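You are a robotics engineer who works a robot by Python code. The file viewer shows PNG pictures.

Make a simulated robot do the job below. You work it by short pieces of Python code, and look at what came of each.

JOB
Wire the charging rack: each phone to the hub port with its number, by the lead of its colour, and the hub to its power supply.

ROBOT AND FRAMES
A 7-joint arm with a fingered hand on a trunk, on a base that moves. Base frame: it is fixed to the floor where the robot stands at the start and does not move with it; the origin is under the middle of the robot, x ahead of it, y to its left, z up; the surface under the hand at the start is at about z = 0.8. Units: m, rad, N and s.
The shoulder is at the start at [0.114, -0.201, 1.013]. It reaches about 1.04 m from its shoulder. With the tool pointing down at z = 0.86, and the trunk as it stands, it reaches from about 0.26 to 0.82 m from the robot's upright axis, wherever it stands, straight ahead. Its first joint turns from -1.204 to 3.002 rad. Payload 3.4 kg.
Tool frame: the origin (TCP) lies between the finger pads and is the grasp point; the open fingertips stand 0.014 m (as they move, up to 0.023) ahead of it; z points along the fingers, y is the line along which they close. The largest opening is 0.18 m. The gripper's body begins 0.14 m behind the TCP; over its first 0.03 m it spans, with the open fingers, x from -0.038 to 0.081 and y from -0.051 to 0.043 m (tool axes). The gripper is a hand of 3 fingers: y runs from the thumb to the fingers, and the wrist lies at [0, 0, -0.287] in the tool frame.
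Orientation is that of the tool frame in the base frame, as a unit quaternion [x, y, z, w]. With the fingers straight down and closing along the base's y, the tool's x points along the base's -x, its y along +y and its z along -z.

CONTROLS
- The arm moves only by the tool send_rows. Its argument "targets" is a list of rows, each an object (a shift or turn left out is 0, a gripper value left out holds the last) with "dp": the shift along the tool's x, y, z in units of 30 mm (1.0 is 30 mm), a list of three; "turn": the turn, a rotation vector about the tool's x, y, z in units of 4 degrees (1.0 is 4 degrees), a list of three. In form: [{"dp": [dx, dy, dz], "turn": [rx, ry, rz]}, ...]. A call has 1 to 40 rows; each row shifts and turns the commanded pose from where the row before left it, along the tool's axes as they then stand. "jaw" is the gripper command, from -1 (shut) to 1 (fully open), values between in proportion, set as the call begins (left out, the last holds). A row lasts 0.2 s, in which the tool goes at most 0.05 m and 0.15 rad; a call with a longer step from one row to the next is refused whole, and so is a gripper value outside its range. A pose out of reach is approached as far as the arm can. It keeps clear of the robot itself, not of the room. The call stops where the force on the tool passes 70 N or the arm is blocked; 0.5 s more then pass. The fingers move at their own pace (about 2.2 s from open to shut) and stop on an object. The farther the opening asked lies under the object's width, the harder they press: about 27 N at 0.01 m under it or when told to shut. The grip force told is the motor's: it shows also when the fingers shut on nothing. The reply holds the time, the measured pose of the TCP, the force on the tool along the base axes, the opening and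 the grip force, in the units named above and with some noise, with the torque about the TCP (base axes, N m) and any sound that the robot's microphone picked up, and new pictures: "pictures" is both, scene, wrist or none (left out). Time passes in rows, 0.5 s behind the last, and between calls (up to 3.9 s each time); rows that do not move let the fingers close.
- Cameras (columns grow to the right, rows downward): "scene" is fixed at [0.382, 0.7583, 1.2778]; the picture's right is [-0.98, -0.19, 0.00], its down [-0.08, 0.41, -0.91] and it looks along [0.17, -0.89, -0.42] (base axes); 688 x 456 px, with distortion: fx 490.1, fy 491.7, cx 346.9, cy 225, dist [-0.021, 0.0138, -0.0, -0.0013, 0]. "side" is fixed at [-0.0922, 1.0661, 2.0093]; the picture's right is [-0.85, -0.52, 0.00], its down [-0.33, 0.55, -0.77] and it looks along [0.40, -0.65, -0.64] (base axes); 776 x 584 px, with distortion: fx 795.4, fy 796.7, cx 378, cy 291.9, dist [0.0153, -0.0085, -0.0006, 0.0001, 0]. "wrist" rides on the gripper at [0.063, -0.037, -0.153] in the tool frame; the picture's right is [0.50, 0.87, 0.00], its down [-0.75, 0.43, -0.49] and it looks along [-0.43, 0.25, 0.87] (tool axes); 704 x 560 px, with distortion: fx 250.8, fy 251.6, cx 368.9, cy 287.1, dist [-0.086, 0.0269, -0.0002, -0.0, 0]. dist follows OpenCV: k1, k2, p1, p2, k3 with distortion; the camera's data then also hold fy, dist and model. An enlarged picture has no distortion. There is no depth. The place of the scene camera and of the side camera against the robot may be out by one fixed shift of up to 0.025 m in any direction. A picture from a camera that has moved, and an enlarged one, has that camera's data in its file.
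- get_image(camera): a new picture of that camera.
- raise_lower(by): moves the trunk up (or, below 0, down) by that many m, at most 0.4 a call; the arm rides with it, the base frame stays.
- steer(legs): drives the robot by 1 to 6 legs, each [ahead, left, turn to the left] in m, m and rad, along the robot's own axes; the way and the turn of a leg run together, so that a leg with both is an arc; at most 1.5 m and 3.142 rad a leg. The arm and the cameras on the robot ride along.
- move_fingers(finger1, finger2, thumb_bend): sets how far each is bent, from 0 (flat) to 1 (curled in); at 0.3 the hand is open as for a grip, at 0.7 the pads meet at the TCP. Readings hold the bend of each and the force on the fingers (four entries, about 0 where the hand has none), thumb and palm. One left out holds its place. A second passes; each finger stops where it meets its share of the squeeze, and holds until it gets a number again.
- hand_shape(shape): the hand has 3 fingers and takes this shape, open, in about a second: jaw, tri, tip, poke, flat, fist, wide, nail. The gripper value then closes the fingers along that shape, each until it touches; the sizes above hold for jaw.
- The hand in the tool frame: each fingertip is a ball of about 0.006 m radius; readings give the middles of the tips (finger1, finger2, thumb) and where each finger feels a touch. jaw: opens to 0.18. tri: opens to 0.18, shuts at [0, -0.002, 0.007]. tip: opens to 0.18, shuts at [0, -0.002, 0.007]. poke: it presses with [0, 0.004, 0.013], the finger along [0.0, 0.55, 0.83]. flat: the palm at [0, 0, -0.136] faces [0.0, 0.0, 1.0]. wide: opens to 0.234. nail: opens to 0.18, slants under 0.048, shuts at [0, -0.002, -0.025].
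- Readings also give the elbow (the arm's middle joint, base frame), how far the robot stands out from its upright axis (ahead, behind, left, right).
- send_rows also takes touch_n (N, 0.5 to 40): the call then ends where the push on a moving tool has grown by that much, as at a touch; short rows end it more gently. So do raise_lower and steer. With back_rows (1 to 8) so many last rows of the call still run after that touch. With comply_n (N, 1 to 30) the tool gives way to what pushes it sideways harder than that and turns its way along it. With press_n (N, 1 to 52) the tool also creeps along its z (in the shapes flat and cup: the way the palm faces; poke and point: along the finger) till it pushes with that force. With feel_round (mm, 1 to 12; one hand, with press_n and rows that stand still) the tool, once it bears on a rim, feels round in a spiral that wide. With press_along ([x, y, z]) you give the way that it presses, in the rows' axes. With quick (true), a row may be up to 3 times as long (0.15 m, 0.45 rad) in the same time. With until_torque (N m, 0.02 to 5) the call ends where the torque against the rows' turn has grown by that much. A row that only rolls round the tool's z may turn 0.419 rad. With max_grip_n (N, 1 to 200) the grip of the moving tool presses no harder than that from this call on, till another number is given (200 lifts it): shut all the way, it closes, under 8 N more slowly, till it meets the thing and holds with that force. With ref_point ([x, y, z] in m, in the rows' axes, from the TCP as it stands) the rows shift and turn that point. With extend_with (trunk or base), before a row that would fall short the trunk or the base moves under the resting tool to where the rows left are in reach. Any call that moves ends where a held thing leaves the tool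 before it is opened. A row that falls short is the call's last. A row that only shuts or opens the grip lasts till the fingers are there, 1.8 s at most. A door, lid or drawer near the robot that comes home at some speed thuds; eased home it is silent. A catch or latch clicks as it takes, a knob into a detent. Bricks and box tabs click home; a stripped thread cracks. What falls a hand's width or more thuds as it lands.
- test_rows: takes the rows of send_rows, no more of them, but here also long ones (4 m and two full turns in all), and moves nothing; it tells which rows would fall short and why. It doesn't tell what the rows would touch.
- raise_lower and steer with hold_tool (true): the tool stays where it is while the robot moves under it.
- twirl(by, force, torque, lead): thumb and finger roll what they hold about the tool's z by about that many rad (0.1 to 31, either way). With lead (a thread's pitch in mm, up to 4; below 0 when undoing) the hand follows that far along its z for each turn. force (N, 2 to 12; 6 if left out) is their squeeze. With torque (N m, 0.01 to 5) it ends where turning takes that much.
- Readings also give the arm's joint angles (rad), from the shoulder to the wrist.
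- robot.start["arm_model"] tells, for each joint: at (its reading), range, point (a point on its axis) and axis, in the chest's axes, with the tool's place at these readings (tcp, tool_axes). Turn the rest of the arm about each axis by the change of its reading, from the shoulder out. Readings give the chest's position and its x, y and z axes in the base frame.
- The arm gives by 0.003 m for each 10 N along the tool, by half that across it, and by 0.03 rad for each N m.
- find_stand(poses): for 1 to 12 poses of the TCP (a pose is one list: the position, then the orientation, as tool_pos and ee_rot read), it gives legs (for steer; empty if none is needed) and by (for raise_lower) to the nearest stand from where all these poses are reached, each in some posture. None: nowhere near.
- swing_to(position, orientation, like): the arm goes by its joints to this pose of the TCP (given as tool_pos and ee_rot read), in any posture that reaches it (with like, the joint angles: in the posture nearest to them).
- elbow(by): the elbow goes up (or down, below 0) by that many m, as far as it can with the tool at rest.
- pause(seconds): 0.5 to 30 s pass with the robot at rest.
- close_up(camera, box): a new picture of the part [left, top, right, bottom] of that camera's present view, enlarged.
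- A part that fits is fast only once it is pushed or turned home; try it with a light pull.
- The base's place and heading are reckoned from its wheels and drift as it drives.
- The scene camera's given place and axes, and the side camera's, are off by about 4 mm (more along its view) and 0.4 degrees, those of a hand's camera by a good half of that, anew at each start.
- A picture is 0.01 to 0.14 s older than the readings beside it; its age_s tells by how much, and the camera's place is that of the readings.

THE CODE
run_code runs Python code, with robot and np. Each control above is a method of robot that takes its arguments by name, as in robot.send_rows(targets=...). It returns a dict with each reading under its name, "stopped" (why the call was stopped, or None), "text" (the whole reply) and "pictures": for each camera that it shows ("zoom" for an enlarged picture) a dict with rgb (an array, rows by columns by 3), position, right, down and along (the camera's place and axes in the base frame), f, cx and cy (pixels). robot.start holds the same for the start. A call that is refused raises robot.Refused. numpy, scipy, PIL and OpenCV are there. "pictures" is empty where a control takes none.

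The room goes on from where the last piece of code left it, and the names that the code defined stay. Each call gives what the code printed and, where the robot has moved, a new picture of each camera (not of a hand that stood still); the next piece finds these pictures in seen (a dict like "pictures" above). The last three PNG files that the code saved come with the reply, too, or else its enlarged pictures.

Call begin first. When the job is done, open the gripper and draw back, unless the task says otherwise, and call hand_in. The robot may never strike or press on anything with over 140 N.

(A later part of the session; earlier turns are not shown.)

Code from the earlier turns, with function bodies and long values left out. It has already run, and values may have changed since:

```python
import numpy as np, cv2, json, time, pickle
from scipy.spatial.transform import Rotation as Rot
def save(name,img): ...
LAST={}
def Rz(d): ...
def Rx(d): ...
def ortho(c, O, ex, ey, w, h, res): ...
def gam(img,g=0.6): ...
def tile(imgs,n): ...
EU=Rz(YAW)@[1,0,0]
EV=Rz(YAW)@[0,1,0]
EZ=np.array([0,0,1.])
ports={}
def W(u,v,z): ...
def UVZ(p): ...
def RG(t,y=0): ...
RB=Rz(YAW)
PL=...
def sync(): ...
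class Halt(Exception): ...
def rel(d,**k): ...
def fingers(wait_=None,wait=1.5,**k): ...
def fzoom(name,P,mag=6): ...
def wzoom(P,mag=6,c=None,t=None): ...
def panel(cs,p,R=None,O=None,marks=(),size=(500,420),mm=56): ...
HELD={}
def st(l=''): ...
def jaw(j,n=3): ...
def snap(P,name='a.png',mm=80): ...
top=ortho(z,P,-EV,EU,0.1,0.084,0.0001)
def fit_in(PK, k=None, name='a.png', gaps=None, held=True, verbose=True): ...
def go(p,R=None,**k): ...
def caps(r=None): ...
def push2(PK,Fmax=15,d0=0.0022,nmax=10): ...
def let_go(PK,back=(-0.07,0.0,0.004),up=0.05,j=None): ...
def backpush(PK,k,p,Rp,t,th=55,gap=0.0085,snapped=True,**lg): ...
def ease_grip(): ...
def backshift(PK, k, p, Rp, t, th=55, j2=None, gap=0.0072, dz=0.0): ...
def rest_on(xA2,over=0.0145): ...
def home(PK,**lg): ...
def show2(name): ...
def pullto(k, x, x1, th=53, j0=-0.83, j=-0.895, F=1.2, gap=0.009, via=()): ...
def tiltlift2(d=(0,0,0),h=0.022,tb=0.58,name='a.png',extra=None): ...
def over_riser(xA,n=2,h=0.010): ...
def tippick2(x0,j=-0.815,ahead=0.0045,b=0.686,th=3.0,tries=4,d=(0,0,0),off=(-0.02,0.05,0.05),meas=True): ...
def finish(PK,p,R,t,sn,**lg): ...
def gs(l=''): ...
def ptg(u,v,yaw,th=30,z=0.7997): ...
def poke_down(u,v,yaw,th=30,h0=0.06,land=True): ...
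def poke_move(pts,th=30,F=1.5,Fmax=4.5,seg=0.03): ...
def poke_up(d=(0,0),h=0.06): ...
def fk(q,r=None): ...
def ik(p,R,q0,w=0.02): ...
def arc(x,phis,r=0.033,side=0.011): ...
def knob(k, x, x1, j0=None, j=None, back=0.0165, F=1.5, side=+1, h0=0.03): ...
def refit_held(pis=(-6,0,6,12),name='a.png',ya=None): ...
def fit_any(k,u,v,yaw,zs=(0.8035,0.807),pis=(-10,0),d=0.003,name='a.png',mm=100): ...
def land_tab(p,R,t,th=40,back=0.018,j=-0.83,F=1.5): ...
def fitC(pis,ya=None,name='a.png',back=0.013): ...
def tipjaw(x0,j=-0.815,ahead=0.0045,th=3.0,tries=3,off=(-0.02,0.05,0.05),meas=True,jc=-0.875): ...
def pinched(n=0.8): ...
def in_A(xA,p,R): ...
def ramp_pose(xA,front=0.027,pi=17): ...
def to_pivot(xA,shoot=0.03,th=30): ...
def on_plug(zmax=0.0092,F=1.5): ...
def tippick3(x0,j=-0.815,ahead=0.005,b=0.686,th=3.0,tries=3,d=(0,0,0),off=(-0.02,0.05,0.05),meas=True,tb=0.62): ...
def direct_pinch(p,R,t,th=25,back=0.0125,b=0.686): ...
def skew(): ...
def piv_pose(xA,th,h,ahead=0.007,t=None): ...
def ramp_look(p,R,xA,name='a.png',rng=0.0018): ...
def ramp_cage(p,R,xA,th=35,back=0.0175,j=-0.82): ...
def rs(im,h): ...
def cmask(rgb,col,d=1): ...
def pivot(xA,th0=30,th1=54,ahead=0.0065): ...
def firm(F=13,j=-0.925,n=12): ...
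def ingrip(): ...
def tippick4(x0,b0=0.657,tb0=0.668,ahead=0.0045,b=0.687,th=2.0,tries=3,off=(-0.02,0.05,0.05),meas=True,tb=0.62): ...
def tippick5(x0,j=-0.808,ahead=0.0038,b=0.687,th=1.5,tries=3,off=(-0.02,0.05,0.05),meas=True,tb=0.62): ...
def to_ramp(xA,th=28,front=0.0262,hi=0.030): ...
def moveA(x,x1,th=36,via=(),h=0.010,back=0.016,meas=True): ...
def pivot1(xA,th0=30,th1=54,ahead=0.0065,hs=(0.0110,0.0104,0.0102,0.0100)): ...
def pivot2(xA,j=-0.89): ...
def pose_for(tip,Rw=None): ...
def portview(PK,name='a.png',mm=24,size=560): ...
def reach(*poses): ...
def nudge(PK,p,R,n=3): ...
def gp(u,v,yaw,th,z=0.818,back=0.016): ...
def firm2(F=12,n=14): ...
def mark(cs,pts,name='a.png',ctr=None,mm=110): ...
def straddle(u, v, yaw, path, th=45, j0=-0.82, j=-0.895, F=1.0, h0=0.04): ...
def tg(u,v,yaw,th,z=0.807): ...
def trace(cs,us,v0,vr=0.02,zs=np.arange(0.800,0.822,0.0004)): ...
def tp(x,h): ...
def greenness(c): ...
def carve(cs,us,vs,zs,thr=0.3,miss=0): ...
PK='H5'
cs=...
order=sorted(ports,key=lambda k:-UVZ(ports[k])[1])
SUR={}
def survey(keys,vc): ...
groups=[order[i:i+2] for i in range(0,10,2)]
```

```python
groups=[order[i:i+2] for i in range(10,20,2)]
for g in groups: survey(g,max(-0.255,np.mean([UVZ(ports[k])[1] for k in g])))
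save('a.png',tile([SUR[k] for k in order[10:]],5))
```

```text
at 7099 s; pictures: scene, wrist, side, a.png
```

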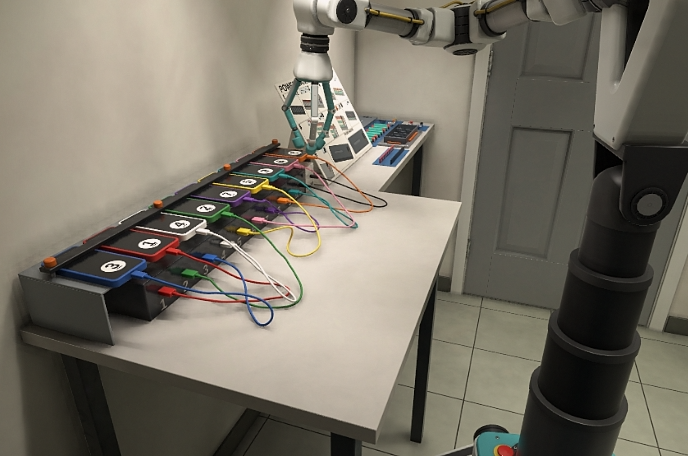

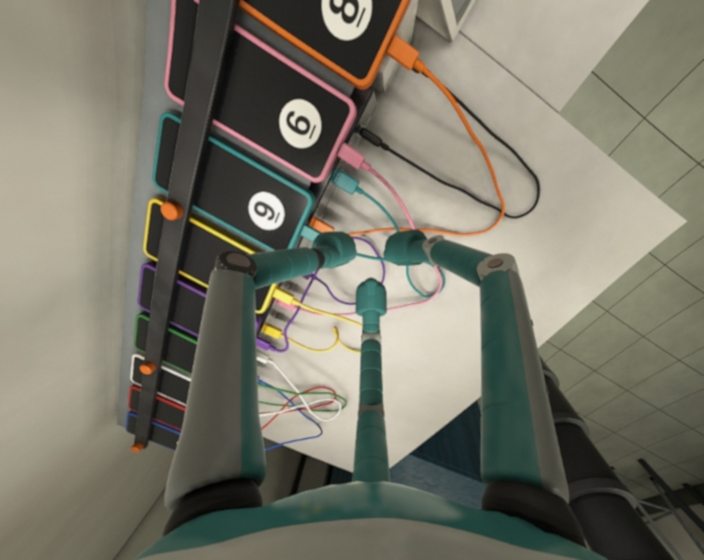

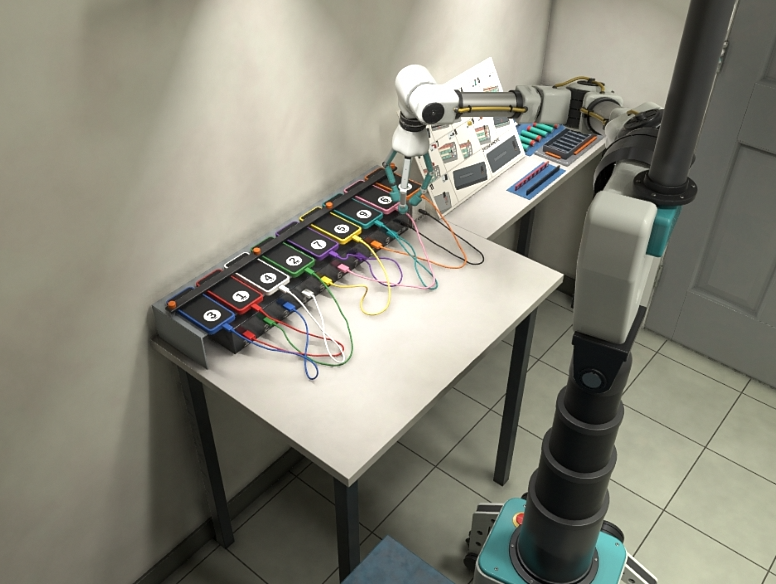

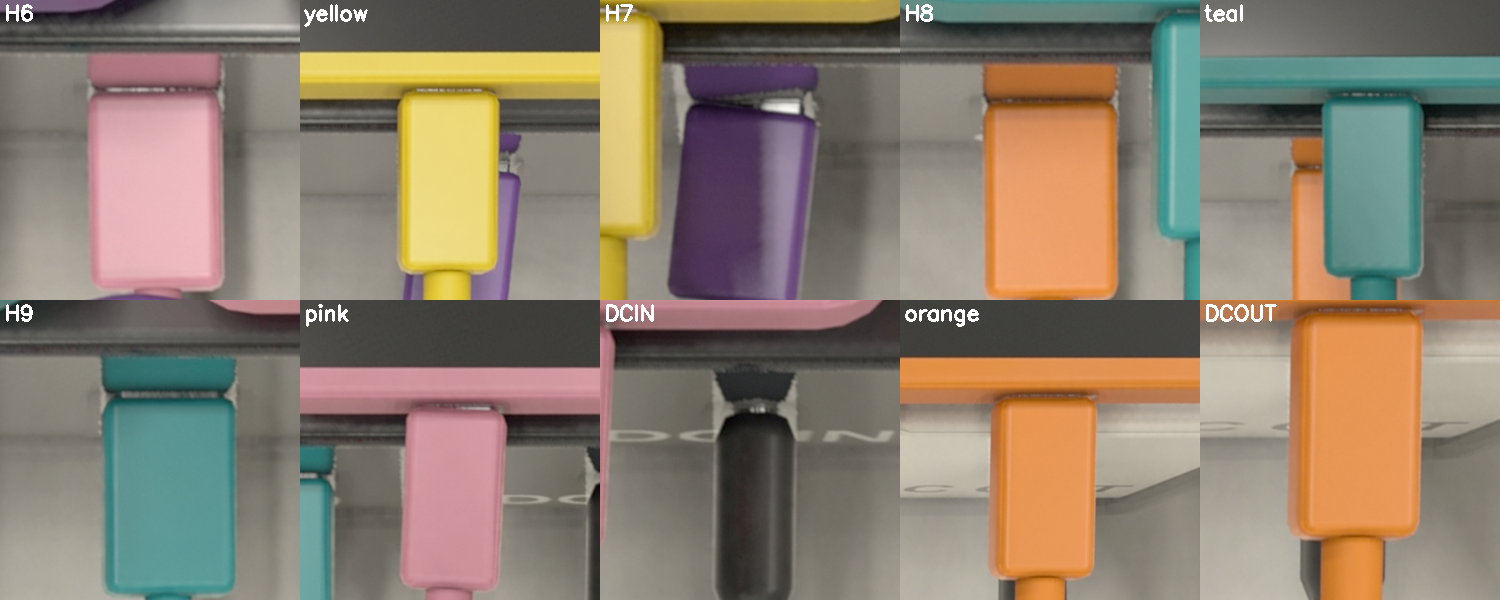

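```python
ims=[]
for k,kk,pos in (('DCOUT','D',(0.66,-0.24,0.95)),('DCIN','D',(0.66,-0.20,0.95)),('H7','A',(0.66,-0.06,0.945))):
    go(*tg(pos[0],pos[1],0,15,pos[2]),w=0.8)
    p,R,t,img=fit_in(k,kk,held=False,gaps=np.arange(-0.4,5,0.6)); ims.append(img)
save('a.png',np.vstack(ims)); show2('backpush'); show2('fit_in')
```

```text
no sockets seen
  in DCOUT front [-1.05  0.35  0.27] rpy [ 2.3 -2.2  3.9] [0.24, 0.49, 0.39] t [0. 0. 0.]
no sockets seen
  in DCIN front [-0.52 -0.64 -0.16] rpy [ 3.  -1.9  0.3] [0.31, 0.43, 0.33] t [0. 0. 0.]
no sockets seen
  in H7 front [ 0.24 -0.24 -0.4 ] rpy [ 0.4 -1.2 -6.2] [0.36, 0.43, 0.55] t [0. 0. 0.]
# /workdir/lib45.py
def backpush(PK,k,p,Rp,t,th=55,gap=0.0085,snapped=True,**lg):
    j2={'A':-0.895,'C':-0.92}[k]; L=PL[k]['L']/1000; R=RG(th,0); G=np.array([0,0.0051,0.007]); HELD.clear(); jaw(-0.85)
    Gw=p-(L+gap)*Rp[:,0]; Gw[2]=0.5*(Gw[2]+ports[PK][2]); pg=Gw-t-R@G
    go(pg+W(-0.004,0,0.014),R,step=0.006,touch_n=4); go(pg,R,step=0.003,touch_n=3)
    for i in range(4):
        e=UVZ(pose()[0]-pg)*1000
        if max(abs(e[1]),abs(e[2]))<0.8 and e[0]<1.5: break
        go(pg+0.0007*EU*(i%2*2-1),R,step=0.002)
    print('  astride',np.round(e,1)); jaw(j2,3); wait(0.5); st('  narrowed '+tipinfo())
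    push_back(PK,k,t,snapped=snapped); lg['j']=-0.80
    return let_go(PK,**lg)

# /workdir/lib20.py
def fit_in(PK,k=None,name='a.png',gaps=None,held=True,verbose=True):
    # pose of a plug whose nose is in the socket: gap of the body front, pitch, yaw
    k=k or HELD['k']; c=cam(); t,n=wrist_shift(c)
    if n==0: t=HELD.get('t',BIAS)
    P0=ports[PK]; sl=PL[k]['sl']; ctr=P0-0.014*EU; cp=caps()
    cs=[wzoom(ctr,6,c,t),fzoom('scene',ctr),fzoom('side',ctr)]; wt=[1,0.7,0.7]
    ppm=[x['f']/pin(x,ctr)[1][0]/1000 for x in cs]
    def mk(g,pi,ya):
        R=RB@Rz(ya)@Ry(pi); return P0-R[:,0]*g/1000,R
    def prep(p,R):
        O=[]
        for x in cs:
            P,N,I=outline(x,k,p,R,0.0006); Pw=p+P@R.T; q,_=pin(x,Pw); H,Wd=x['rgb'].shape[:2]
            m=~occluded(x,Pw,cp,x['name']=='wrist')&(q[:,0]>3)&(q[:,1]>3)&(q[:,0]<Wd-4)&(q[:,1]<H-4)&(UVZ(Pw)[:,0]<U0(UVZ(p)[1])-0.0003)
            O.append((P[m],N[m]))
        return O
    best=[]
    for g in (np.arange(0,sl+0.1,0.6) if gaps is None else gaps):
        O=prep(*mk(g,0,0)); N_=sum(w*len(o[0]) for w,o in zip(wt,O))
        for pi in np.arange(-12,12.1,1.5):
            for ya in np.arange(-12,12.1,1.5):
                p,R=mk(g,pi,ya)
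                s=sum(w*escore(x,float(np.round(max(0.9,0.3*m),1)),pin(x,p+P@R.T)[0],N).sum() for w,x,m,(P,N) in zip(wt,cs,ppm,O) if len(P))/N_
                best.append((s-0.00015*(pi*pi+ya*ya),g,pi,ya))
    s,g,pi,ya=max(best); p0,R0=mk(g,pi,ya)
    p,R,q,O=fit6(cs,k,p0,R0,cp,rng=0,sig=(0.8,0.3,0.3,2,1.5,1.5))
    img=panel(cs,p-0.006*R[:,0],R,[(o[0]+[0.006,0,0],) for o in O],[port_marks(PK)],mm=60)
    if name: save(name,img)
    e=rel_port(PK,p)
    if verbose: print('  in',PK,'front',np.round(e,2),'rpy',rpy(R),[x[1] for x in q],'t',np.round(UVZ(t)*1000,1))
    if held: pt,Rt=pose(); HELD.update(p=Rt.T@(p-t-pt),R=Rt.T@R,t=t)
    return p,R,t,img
at 7107 s; pictures: scene, wrist, side, a.png
```

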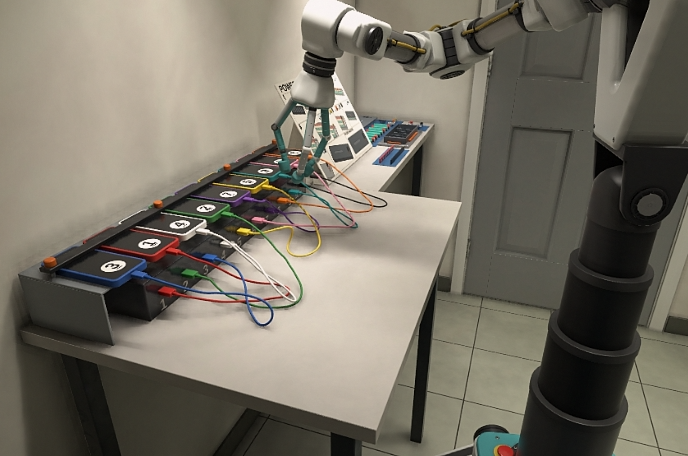

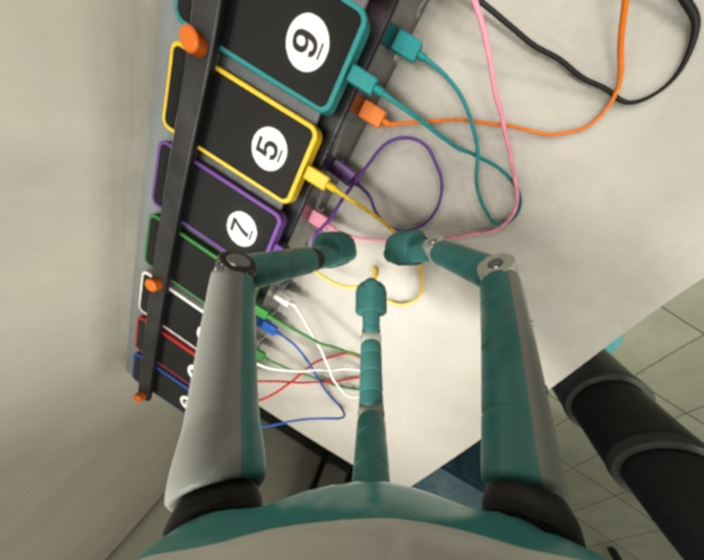

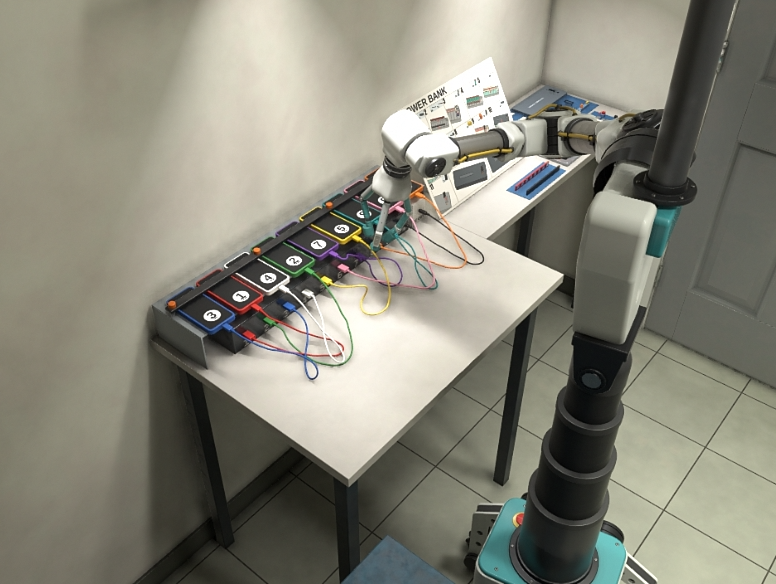

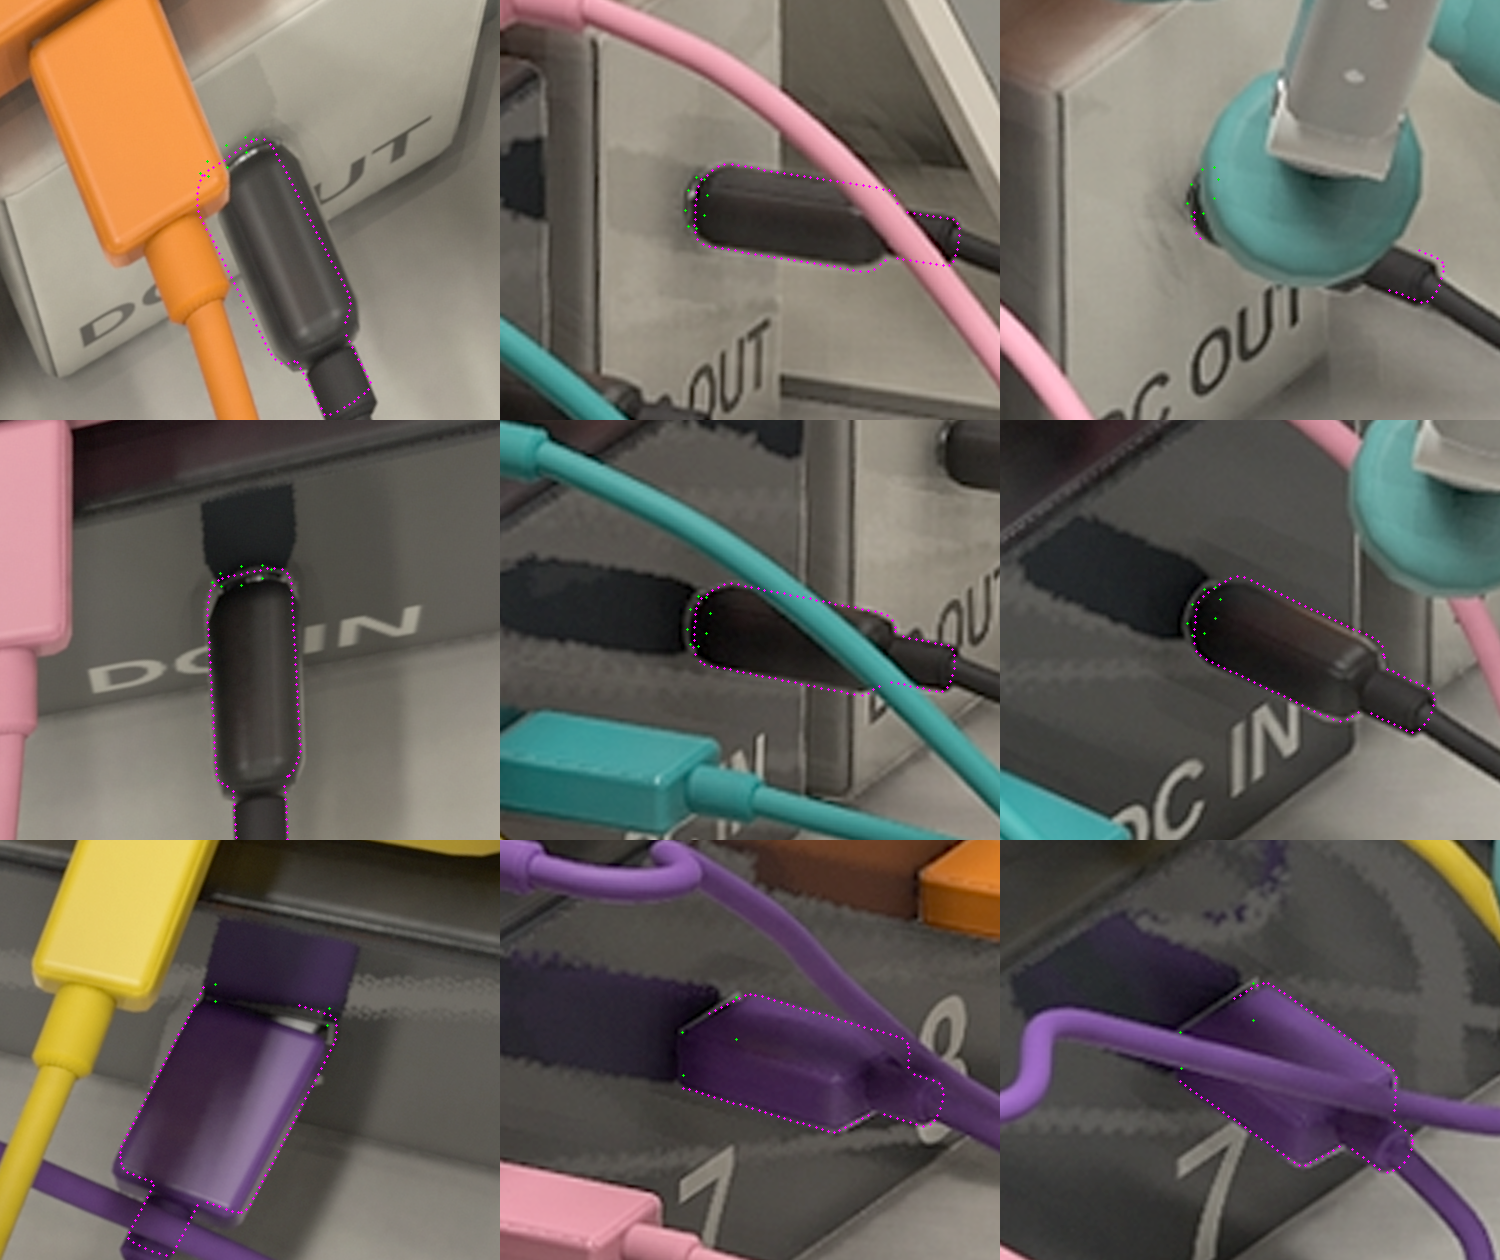

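```python
P=W(0.69,-0.085,0.85); cw=[]
for pos,y in (((0.66,0.02,0.955),0),((0.60,-0.03,0.955),0),((0.63,-0.17,0.965),60)):
    go(*tg(pos[0],pos[1],y,10,pos[2]),w=0.8); cw.append(wzoom(P,2.2))
go(*tg(0.55,-0.10,0,30,1.0),w=0.8)
cs=cw+[fzoom('scene',P,4),fzoom('side',P,5)]
def mk(lo,hi,smin):
    def f(c):
        h=cv2.cvtColor(c['rgb'],cv2.COLOR_RGB2HSV); m=((h[...,0]>=lo)&(h[...,0]<=hi)&(h[...,1]>smin)&(h[...,2]>35)).astype(np.uint8)
        return cv2.distanceTransform(m,cv2.DIST_L2,5)-cv2.distanceTransform(1-m,cv2.DIST_L2,5)
    return f
top=np.full((560,640,3),255,np.uint8); sid=np.full((560,560,3),255,np.uint8); CAB={}
for nm,f,col in (('purple',mk(128,150,90),(130,40,170)),('yellow',mk(21,32,130),(220,190,0)),('pink',mk(165,179,60),(240,120,160))):
    greenness=f; X,n=carve(cs,np.arange(0.58,0.757,0.002),np.arange(-0.19,0.02,0.002),np.arange(0.801,0.905,0.002),0.6,1); CAB[nm]=X
    for x in X:
        cv2.circle(top,(int((0.02-x[1])*3000),int((0.76-x[0])*3000)),2,col,-1); cv2.circle(sid,(int((0.76-x[0])*3000),int((0.94-x[2])*3000)),2,col,-1)
for u in np.arange(0.58,0.761,0.02): cv2.putText(top,'%.0f'%(u*1000),(2,int((0.76-u)*3000)+4),0,0.4,(0,0,0),1); cv2.putText(sid,'%.0f'%(u*1000),(int((0.76-u)*3000)-8,450),0,0.4,(0,0,0),1)
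for v in np.arange(-0.18,0.02,0.02): cv2.putText(top,'%.0f'%(v*1000),(int((0.02-v)*3000)-12,555),0,0.4,(0,0,0),1)
for z in np.arange(0.80,0.92,0.02): cv2.putText(sid,'%.0f'%(z*1000),(530,int((0.94-z)*3000)+4),0,0.4,(0,0,0),1)
save('t.png',np.hstack([top,sid])); save('a.png',panel([cs[0],cs[3],cs[4]],P,mm=200))
```

```text
!! out of reach, approached as far as the arm can: row 15 (row 15: joint 7 at its end (1 is at the shoulder); short by 0.008 m and 0.07 rad)
Traceback (most recent call last):
  File "code557", line 3, in <module>
    go(*tg(pos[0],pos[1],y,10,pos[2]),w=0.8); cw.append(wzoom(P,2.2))
    ~~^^^^^^^^^^^^^^^^^^^^^^^^^^^^^^^^^^^^^^
Halt: reach
at 7116 s; pictures: scene, wrist, side, 11821_zoom.png, 11825_zoom.png
```

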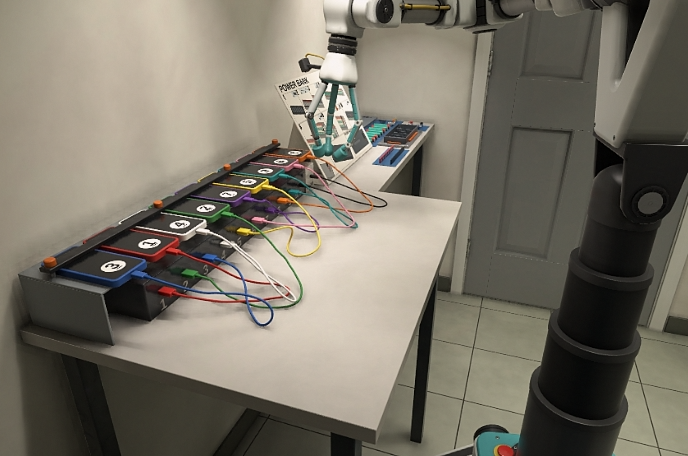

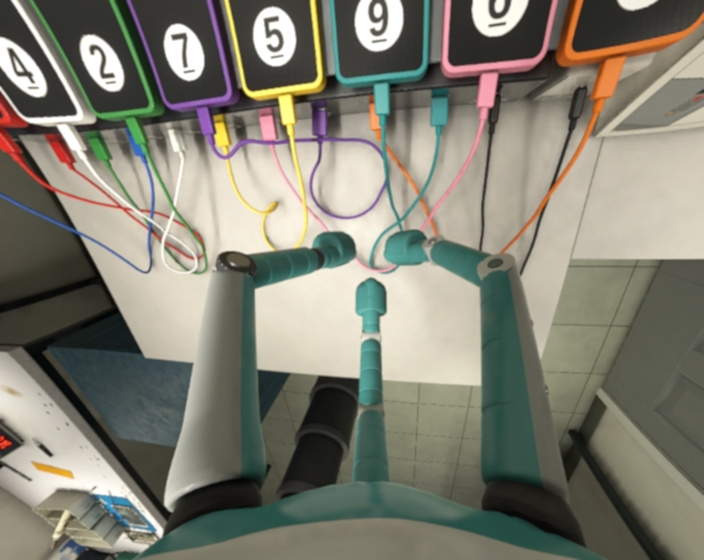

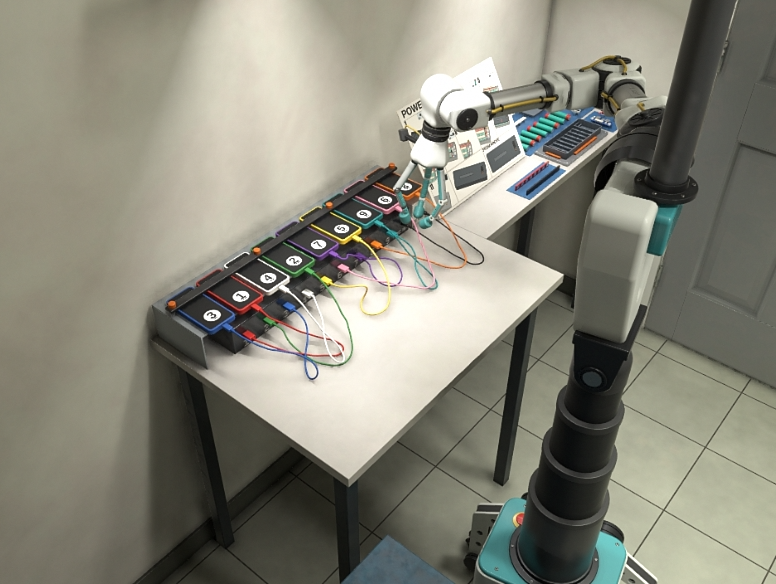

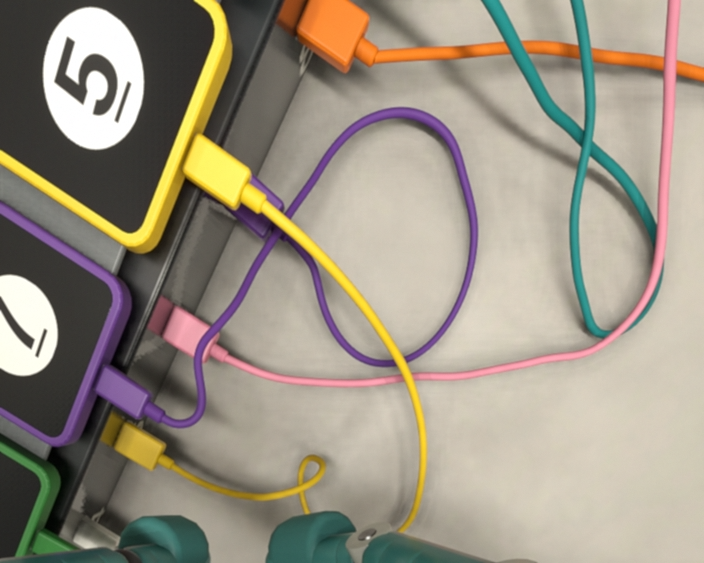

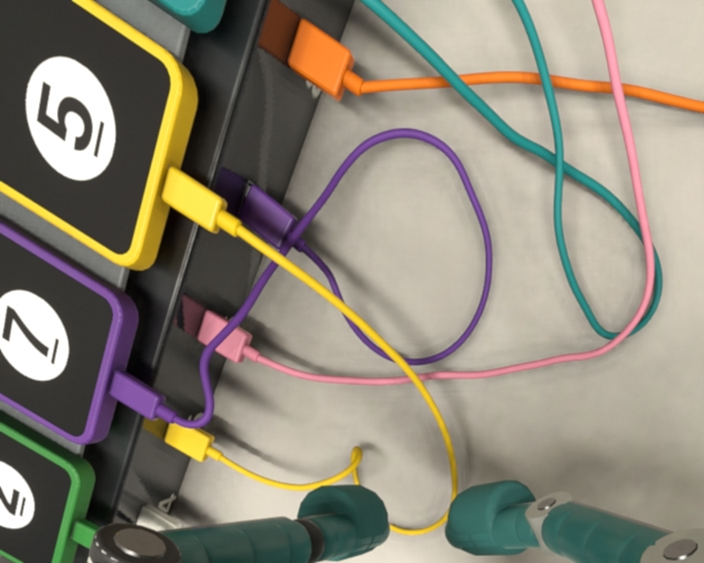

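```python
sync(); cw.append(wzoom(P,2.2))
go(*tg(0.57,-0.10,0,30,1.0),w=0.8)
cs=cw+[fzoom('scene',P,4),fzoom('side',P,5)]
def mk(lo,hi,smin):
    def f(c):
        h=cv2.cvtColor(c['rgb'],cv2.COLOR_RGB2HSV); m=((h[...,0]>=lo)&(h[...,0]<=hi)&(h[...,1]>smin)&(h[...,2]>35)).astype(np.uint8)
        return cv2.distanceTransform(m,cv2.DIST_L2,5)-cv2.distanceTransform(1-m,cv2.DIST_L2,5)
    return f
top=np.full((560,640,3),255,np.uint8); sid=np.full((560,560,3),255,np.uint8); CAB={}
for nm,f,col in (('purple',mk(128,150,90),(130,40,170)),('yellow',mk(21,32,130),(220,190,0)),('pink',mk(165,179,60),(240,120,160))):
    greenness=f; X,n=carve(cs,np.arange(0.58,0.757,0.002),np.arange(-0.19,0.02,0.002),np.arange(0.801,0.905,0.002),0.8,0); CAB[nm]=X
    for x in X:
        cv2.circle(top,(int((0.02-x[1])*3000),int((0.76-x[0])*3000)),2,col,-1); cv2.circle(sid,(int((0.76-x[0])*3000),int((0.94-x[2])*3000)),2,col,-1)
for u in np.arange(0.58,0.761,0.02): cv2.putText(top,'%.0f'%(u*1000),(2,int((0.76-u)*3000)+4),0,0.4,(0,0,0),1); cv2.putText(sid,'%.0f'%(u*1000),(int((0.76-u)*3000)-8,450),0,0.4,(0,0,0),1)
for v in np.arange(-0.18,0.02,0.02): cv2.putText(top,'%.0f'%(v*1000),(int((0.02-v)*3000)-12,555),0,0.4,(0,0,0),1)
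for z in np.arange(0.80,0.92,0.02): cv2.putText(sid,'%.0f'%(z*1000),(530,int((0.94-z)*3000)+4),0,0.4,(0,0,0),1)
save('t.png',np.hstack([top,sid])); save('a.png',panel([cs[2],cs[3],cs[4]],P,mm=200)); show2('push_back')
```

```text
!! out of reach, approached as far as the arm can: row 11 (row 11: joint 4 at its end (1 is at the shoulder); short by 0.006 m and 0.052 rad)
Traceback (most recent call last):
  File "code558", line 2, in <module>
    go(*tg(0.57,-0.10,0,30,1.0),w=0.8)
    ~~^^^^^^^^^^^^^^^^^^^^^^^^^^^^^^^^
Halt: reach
at 7120 s; pictures: scene, wrist, side, 11830_zoom.png
```

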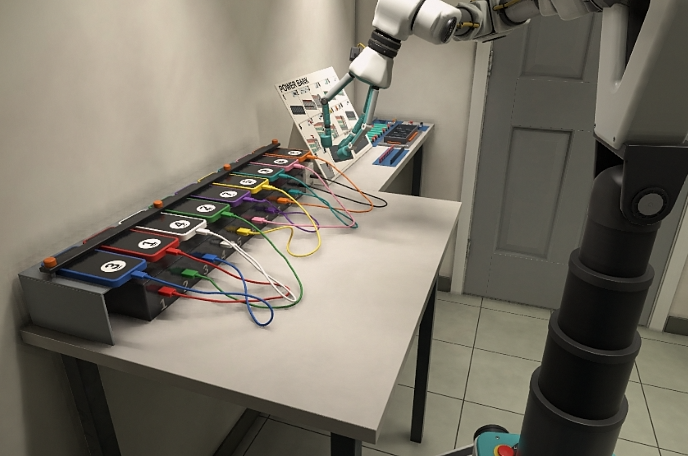

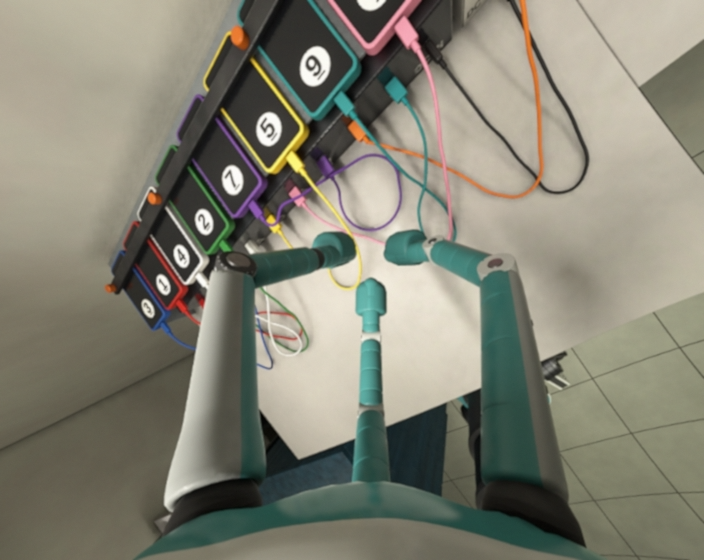

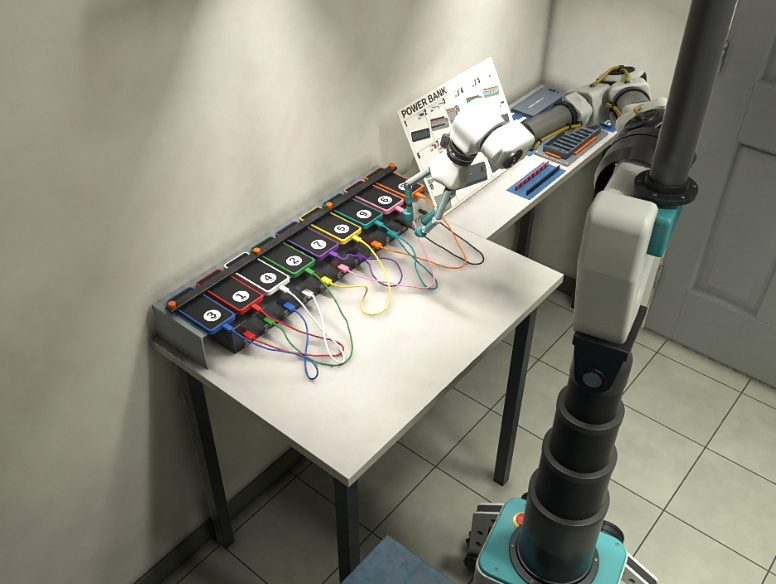

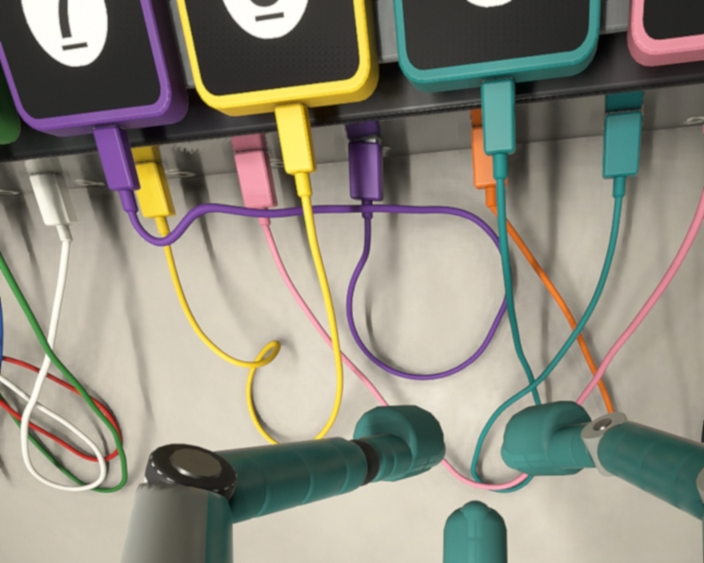

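```python
sync()
cs=cw+[fzoom('scene',P,4),fzoom('side',P,5)]
def mk(lo,hi,smin):
    def f(c):
        h=cv2.cvtColor(c['rgb'],cv2.COLOR_RGB2HSV); m=((h[...,0]>=lo)&(h[...,0]<=hi)&(h[...,1]>smin)&(h[...,2]>35)).astype(np.uint8)
        return cv2.distanceTransform(m,cv2.DIST_L2,5)-cv2.distanceTransform(1-m,cv2.DIST_L2,5)
    return f
top=np.full((560,640,3),255,np.uint8); sid=np.full((560,560,3),255,np.uint8); CAB={}
for nm,f,col in (('purple',mk(128,150,90),(130,40,170)),('yellow',mk(21,32,130),(220,190,0)),('pink',mk(165,179,60),(240,120,160))):
    greenness=f; X,n=carve(cs,np.arange(0.58,0.757,0.002),np.arange(-0.19,0.02,0.002),np.arange(0.801,0.905,0.002),1.0,0); CAB[nm]=X
    for x in X:
        cv2.circle(top,(int((0.02-x[1])*3000),int((0.76-x[0])*3000)),2,col,-1); cv2.circle(sid,(int((0.76-x[0])*3000),int((0.94-x[2])*3000)),2,col,-1)
for u in np.arange(0.58,0.761,0.02): cv2.putText(top,'%.0f'%(u*1000),(2,int((0.76-u)*3000)+4),0,0.4,(0,0,0),1); cv2.putText(sid,'%.0f'%(u*1000),(int((0.76-u)*3000)-8,450),0,0.4,(0,0,0),1)
for v in np.arange(-0.18,0.02,0.02): cv2.putText(top,'%.0f'%(v*1000),(int((0.02-v)*3000)-12,555),0,0.4,(0,0,0),1)
for z in np.arange(0.80,0.92,0.02): cv2.putText(sid,'%.0f'%(z*1000),(530,int((0.94-z)*3000)+4),0,0.4,(0,0,0),1)
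save('t.png',np.hstack([top,sid])); save('a.png',panel([cs[3],cs[4]],P,mm=200)); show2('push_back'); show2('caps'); print(np.round(LAST['joint angles'],2))
```

```text
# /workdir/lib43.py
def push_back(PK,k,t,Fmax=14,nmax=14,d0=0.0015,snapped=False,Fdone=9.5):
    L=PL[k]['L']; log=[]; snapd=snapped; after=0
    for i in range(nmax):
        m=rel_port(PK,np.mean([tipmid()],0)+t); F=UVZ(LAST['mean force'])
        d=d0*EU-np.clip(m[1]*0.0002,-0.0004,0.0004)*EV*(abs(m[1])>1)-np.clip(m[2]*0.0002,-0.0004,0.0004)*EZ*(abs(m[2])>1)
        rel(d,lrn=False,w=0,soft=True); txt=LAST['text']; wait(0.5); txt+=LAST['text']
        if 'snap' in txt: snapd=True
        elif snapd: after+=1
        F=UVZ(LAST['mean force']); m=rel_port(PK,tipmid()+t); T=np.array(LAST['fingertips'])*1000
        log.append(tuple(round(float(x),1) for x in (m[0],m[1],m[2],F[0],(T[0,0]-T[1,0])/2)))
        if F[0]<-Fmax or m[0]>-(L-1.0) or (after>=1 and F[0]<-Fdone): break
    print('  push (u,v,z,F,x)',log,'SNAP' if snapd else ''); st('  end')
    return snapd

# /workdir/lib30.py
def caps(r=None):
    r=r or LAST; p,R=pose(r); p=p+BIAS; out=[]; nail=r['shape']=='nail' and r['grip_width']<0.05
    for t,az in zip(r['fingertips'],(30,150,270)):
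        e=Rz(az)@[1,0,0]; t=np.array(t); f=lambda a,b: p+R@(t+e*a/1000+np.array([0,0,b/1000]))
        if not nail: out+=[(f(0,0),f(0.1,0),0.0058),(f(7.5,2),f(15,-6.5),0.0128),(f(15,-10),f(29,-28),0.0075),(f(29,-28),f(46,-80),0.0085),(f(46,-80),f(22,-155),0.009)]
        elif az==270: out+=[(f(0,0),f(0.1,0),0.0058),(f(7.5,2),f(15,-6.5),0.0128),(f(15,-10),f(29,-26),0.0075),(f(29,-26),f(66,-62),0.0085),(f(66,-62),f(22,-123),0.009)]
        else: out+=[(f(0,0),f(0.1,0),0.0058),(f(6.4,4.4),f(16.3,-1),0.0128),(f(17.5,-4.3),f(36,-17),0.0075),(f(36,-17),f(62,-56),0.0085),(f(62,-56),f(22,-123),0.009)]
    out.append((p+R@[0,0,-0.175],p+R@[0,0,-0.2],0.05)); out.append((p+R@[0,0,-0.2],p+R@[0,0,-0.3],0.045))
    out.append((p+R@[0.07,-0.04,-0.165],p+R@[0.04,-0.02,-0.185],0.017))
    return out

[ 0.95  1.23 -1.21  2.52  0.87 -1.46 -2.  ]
at 7120 s; pictures: t.png, a.png
```

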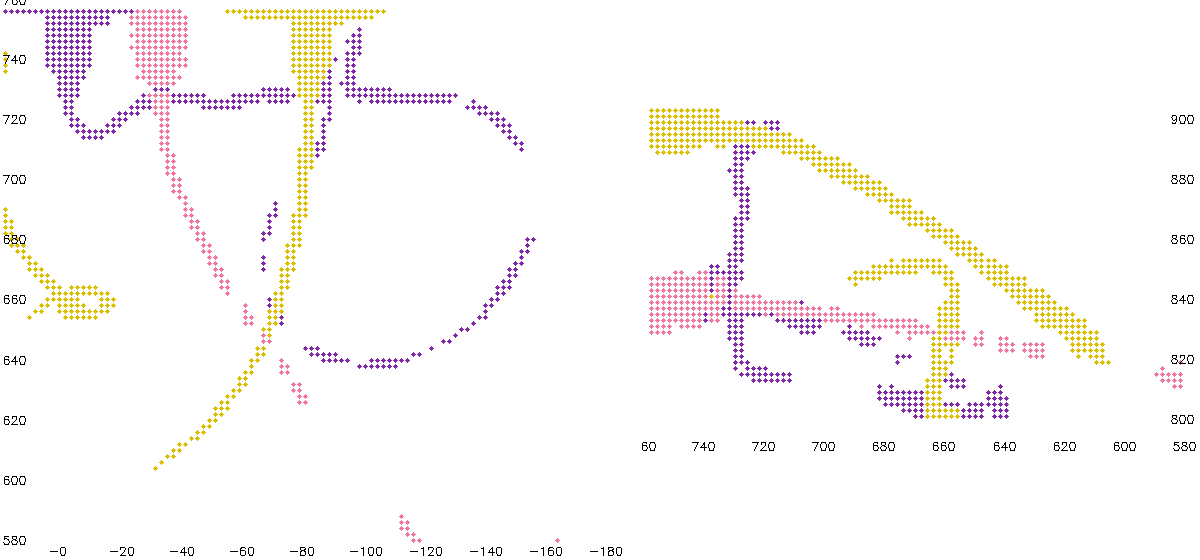

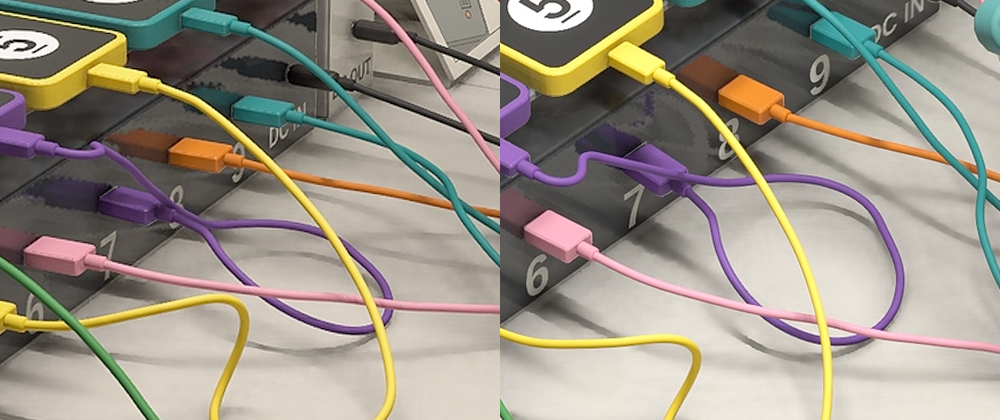

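```python
go(*tg(0.64,-0.08,0,45,0.96),w=0); jaw(-0.87,5); fingers(finger1=0.65,finger2=0.675,thumb_bend=0.69,wait=1.0)
T=np.array(LAST['fingertips']); print(np.round(T*1000,1))
def boxpts(k,kk):
    d=PL[kk]; g=np.array(np.meshgrid(np.linspace(-d['L'],0,9),np.linspace(-d['Wd']/2,d['Wd']/2,5),np.linspace(-d['T']/2,d['T']/2,3))).reshape(3,-1).T
    g=np.vstack([g,[[-d['L']-s,a,b] for s in (2,5,7.8) for a,b in ((2.8,0),(-2.8,0),(0,2.8),(0,-2.8))]]); return ports[k]+g/1000@RB.T
OB={k:boxpts(k,'A' if k[0]=='H' else 'C') for k in ('yellow','purple','teal','H6','H8')}
OB['face']=np.array([W(0.7586,v,z) for v in np.arange(-0.2,0.0,0.004) for z in np.arange(0.80,0.903,0.004)])
for nm in CAB: OB['c_'+nm]=np.array([W(*x) for x in CAB[nm] if x[0]<0.729])
def clear(pp,R):
    r=dict(LAST); r['tool_pos']=list(pp); r['ee_rot']=list(Rot.from_matrix(R).as_quat()); C=caps(r); out={}
    for k,X in OB.items():
        best=(9,0)
        for i,(a,b,rad) in enumerate(C):
            s=np.clip((X-a)@(b-a)/((b-a)@(b-a)),0,1); d=np.linalg.norm(X-a-s[:,None]*(b-a),axis=1).min()-rad; best=min(best,(d,i))
        out[k]=(round(best[0]*1000),best[1])
    return out
def ppose(ball,th,roll,yaw=0):
    R=RB@Rz(yaw)@Rx(roll)@RB.T@RG(th,0); return ball-R@T[1],R
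B0=ports['H7']+W(-0.0295,0.0095,0)
for th in (58,68):
    for roll in (0,12,20):
        pp,R=ppose(B0,th,roll); print(th,roll,clear(pp,R))
print(reach(ppose(B0+W(-0.04,0.005,0.07),66,12),ppose(B0+W(-0.03,0,0),66,12),ppose(B0,66,12)))
save('a.png',panel([cs[3]],P,mm=200))
```

```text
[[ 15.2   9.    7.4]
 [-10.2   5.8   7.6]
 [  0.4  -8.7   6.8]]
58 0 {'yellow': (1, 13), 'purple': (73, 6), 'teal': (55, 13), 'H6': (20, 6), 'H8': (16, 1), 'face': (4, 11), 'c_purple': (-9, 1), 'c_yellow': (0, 13), 'c_pink': (6, 8)}
58 12 {'yellow': (11, 13), 'purple': (71, 8), 'teal': (45, 13), 'H6': (20, 6), 'H8': (19, 1), 'face': (4, 11), 'c_purple': (-12, 1), 'c_yellow': (11, 13), 'c_pink': (12, 8)}
58 20 {'yellow': (17, 13), 'purple': (70, 8), 'teal': (37, 13), 'H6': (20, 6), 'H8': (22, 1), 'face': (4, 11), 'c_purple': (-8, 1), 'c_yellow': (8, 8), 'c_pink': (15, 8)}
68 0 {'yellow': (6, 13), 'purple': (74, 6), 'teal': (55, 11), 'H6': (20, 6), 'H8': (15, 1), 'face': (8, 11), 'c_purple': (-9, 1), 'c_yellow': (1, 13), 'c_pink': (0, 8)}
68 12 {'yellow': (15, 13), 'purple': (72, 6), 'teal': (48, 13), 'H6': (20, 6), 'H8': (19, 1), 'face': (8, 11), 'c_purple': (-12, 1), 'c_yellow': (8, 9), 'c_pink': (5, 8)}
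68 20 {'yellow': (21, 11), 'purple': (71, 6), 'teal': (42, 13), 'H6': (19, 6), 'H8': (23, 1), 'face': (8, 11), 'c_purple': (-8, 1), 'c_yellow': (9, 9), 'c_pink': (9, 8)}
every row is in reach
at 7125 s; pictures: scene, wrist, side, a.png
```

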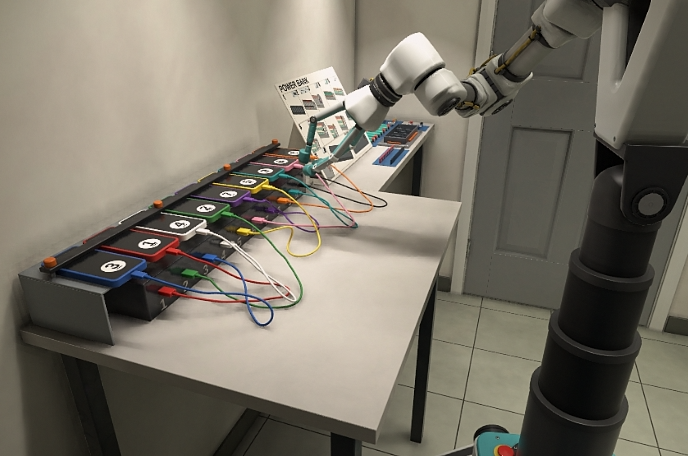

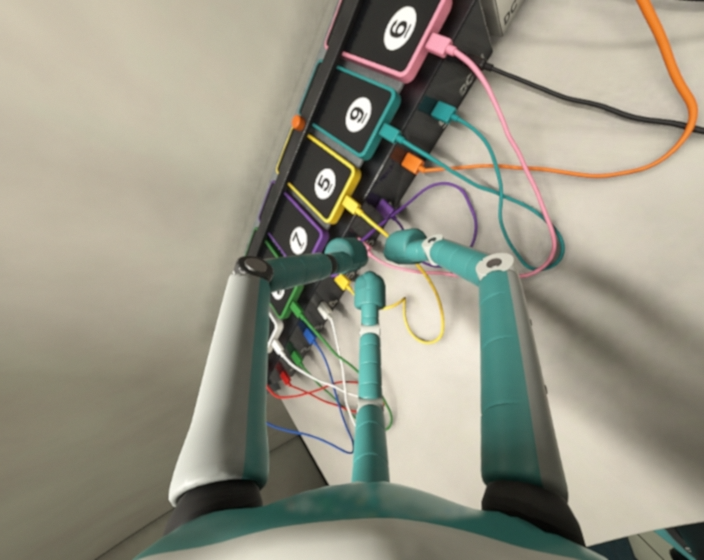

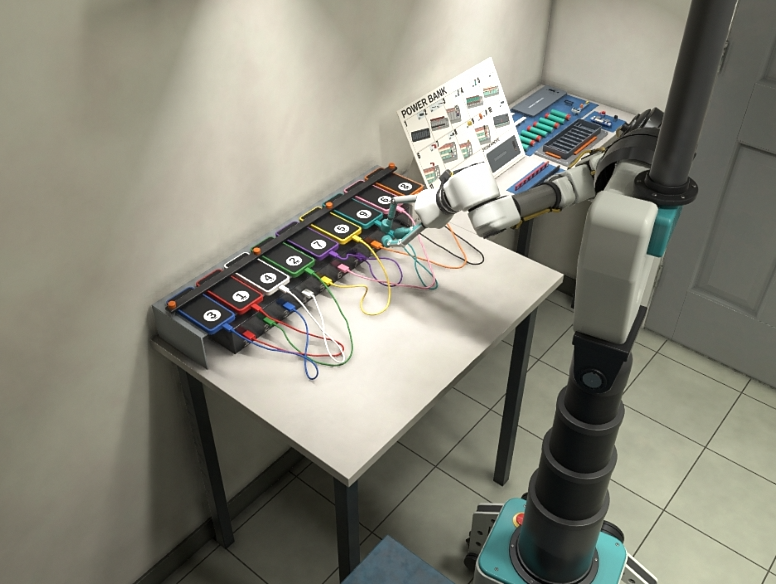

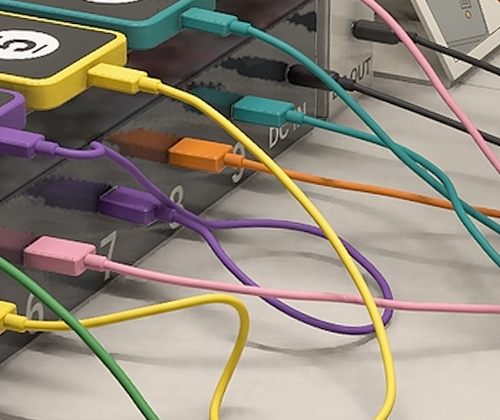

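```python
pF,RF=ppose(B0,64,12)
fingers(finger2=0.58,wait=0.5)
for d in ((-0.04,0,0.08),(-0.04,0,0.06),(-0.04,0,0.045),(-0.04,0,0.03),(-0.04,0,0.015),(-0.035,0,0.005)):
    print(d,clear(pF+W(*d),RF))
go(pF+W(-0.04,0,0.085),RF,step=0.008)
P=W(0.70,-0.085,0.875); save('a.png',panel([wzoom(P,3),fzoom('scene',P,5),fzoom('side',P,6)],P,mm=160))
```

```text
(-0.04, 0, 0.08) {'yellow': (36, 11), 'purple': (54, 6), 'teal': (50, 1), 'H6': (70, 6), 'H8': (72, 1), 'face': (56, 11), 'c_purple': (37, 6), 'c_yellow': (24, 1), 'c_pink': (63, 6)}
(-0.04, 0, 0.06) {'yellow': (24, 11), 'purple': (52, 6), 'teal': (51, 1), 'H6': (55, 6), 'H8': (58, 1), 'face': (48, 11), 'c_purple': (29, 6), 'c_yellow': (15, 6), 'c_pink': (44, 6)}
(-0.04, 0, 0.045) {'yellow': (19, 11), 'purple': (56, 6), 'teal': (55, 1), 'H6': (45, 6), 'H8': (49, 1), 'face': (46, 11), 'c_purple': (26, 6), 'c_yellow': (5, 11), 'c_pink': (29, 6)}
(-0.04, 0, 0.03) {'yellow': (21, 11), 'purple': (62, 6), 'teal': (56, 11), 'H6': (37, 6), 'H8': (43, 1), 'face': (46, 11), 'c_purple': (23, 6), 'c_yellow': (2, 11), 'c_pink': (14, 6)}
(-0.04, 0, 0.015) {'yellow': (27, 11), 'purple': (70, 6), 'teal': (58, 11), 'H6': (33, 6), 'H8': (41, 1), 'face': (46, 11), 'c_purple': (11, 6), 'c_yellow': (5, 11), 'c_pink': (0, 6)}
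(-0.035, 0, 0.005) {'yellow': (28, 11), 'purple': (74, 6), 'teal': (59, 11), 'H6': (28, 6), 'H8': (38, 1), 'face': (41, 11), 'c_purple': (5, 6), 'c_yellow': (8, 11), 'c_pink': (-10, 6)}
at 7129 s; pictures: scene, wrist, side, a.png
```

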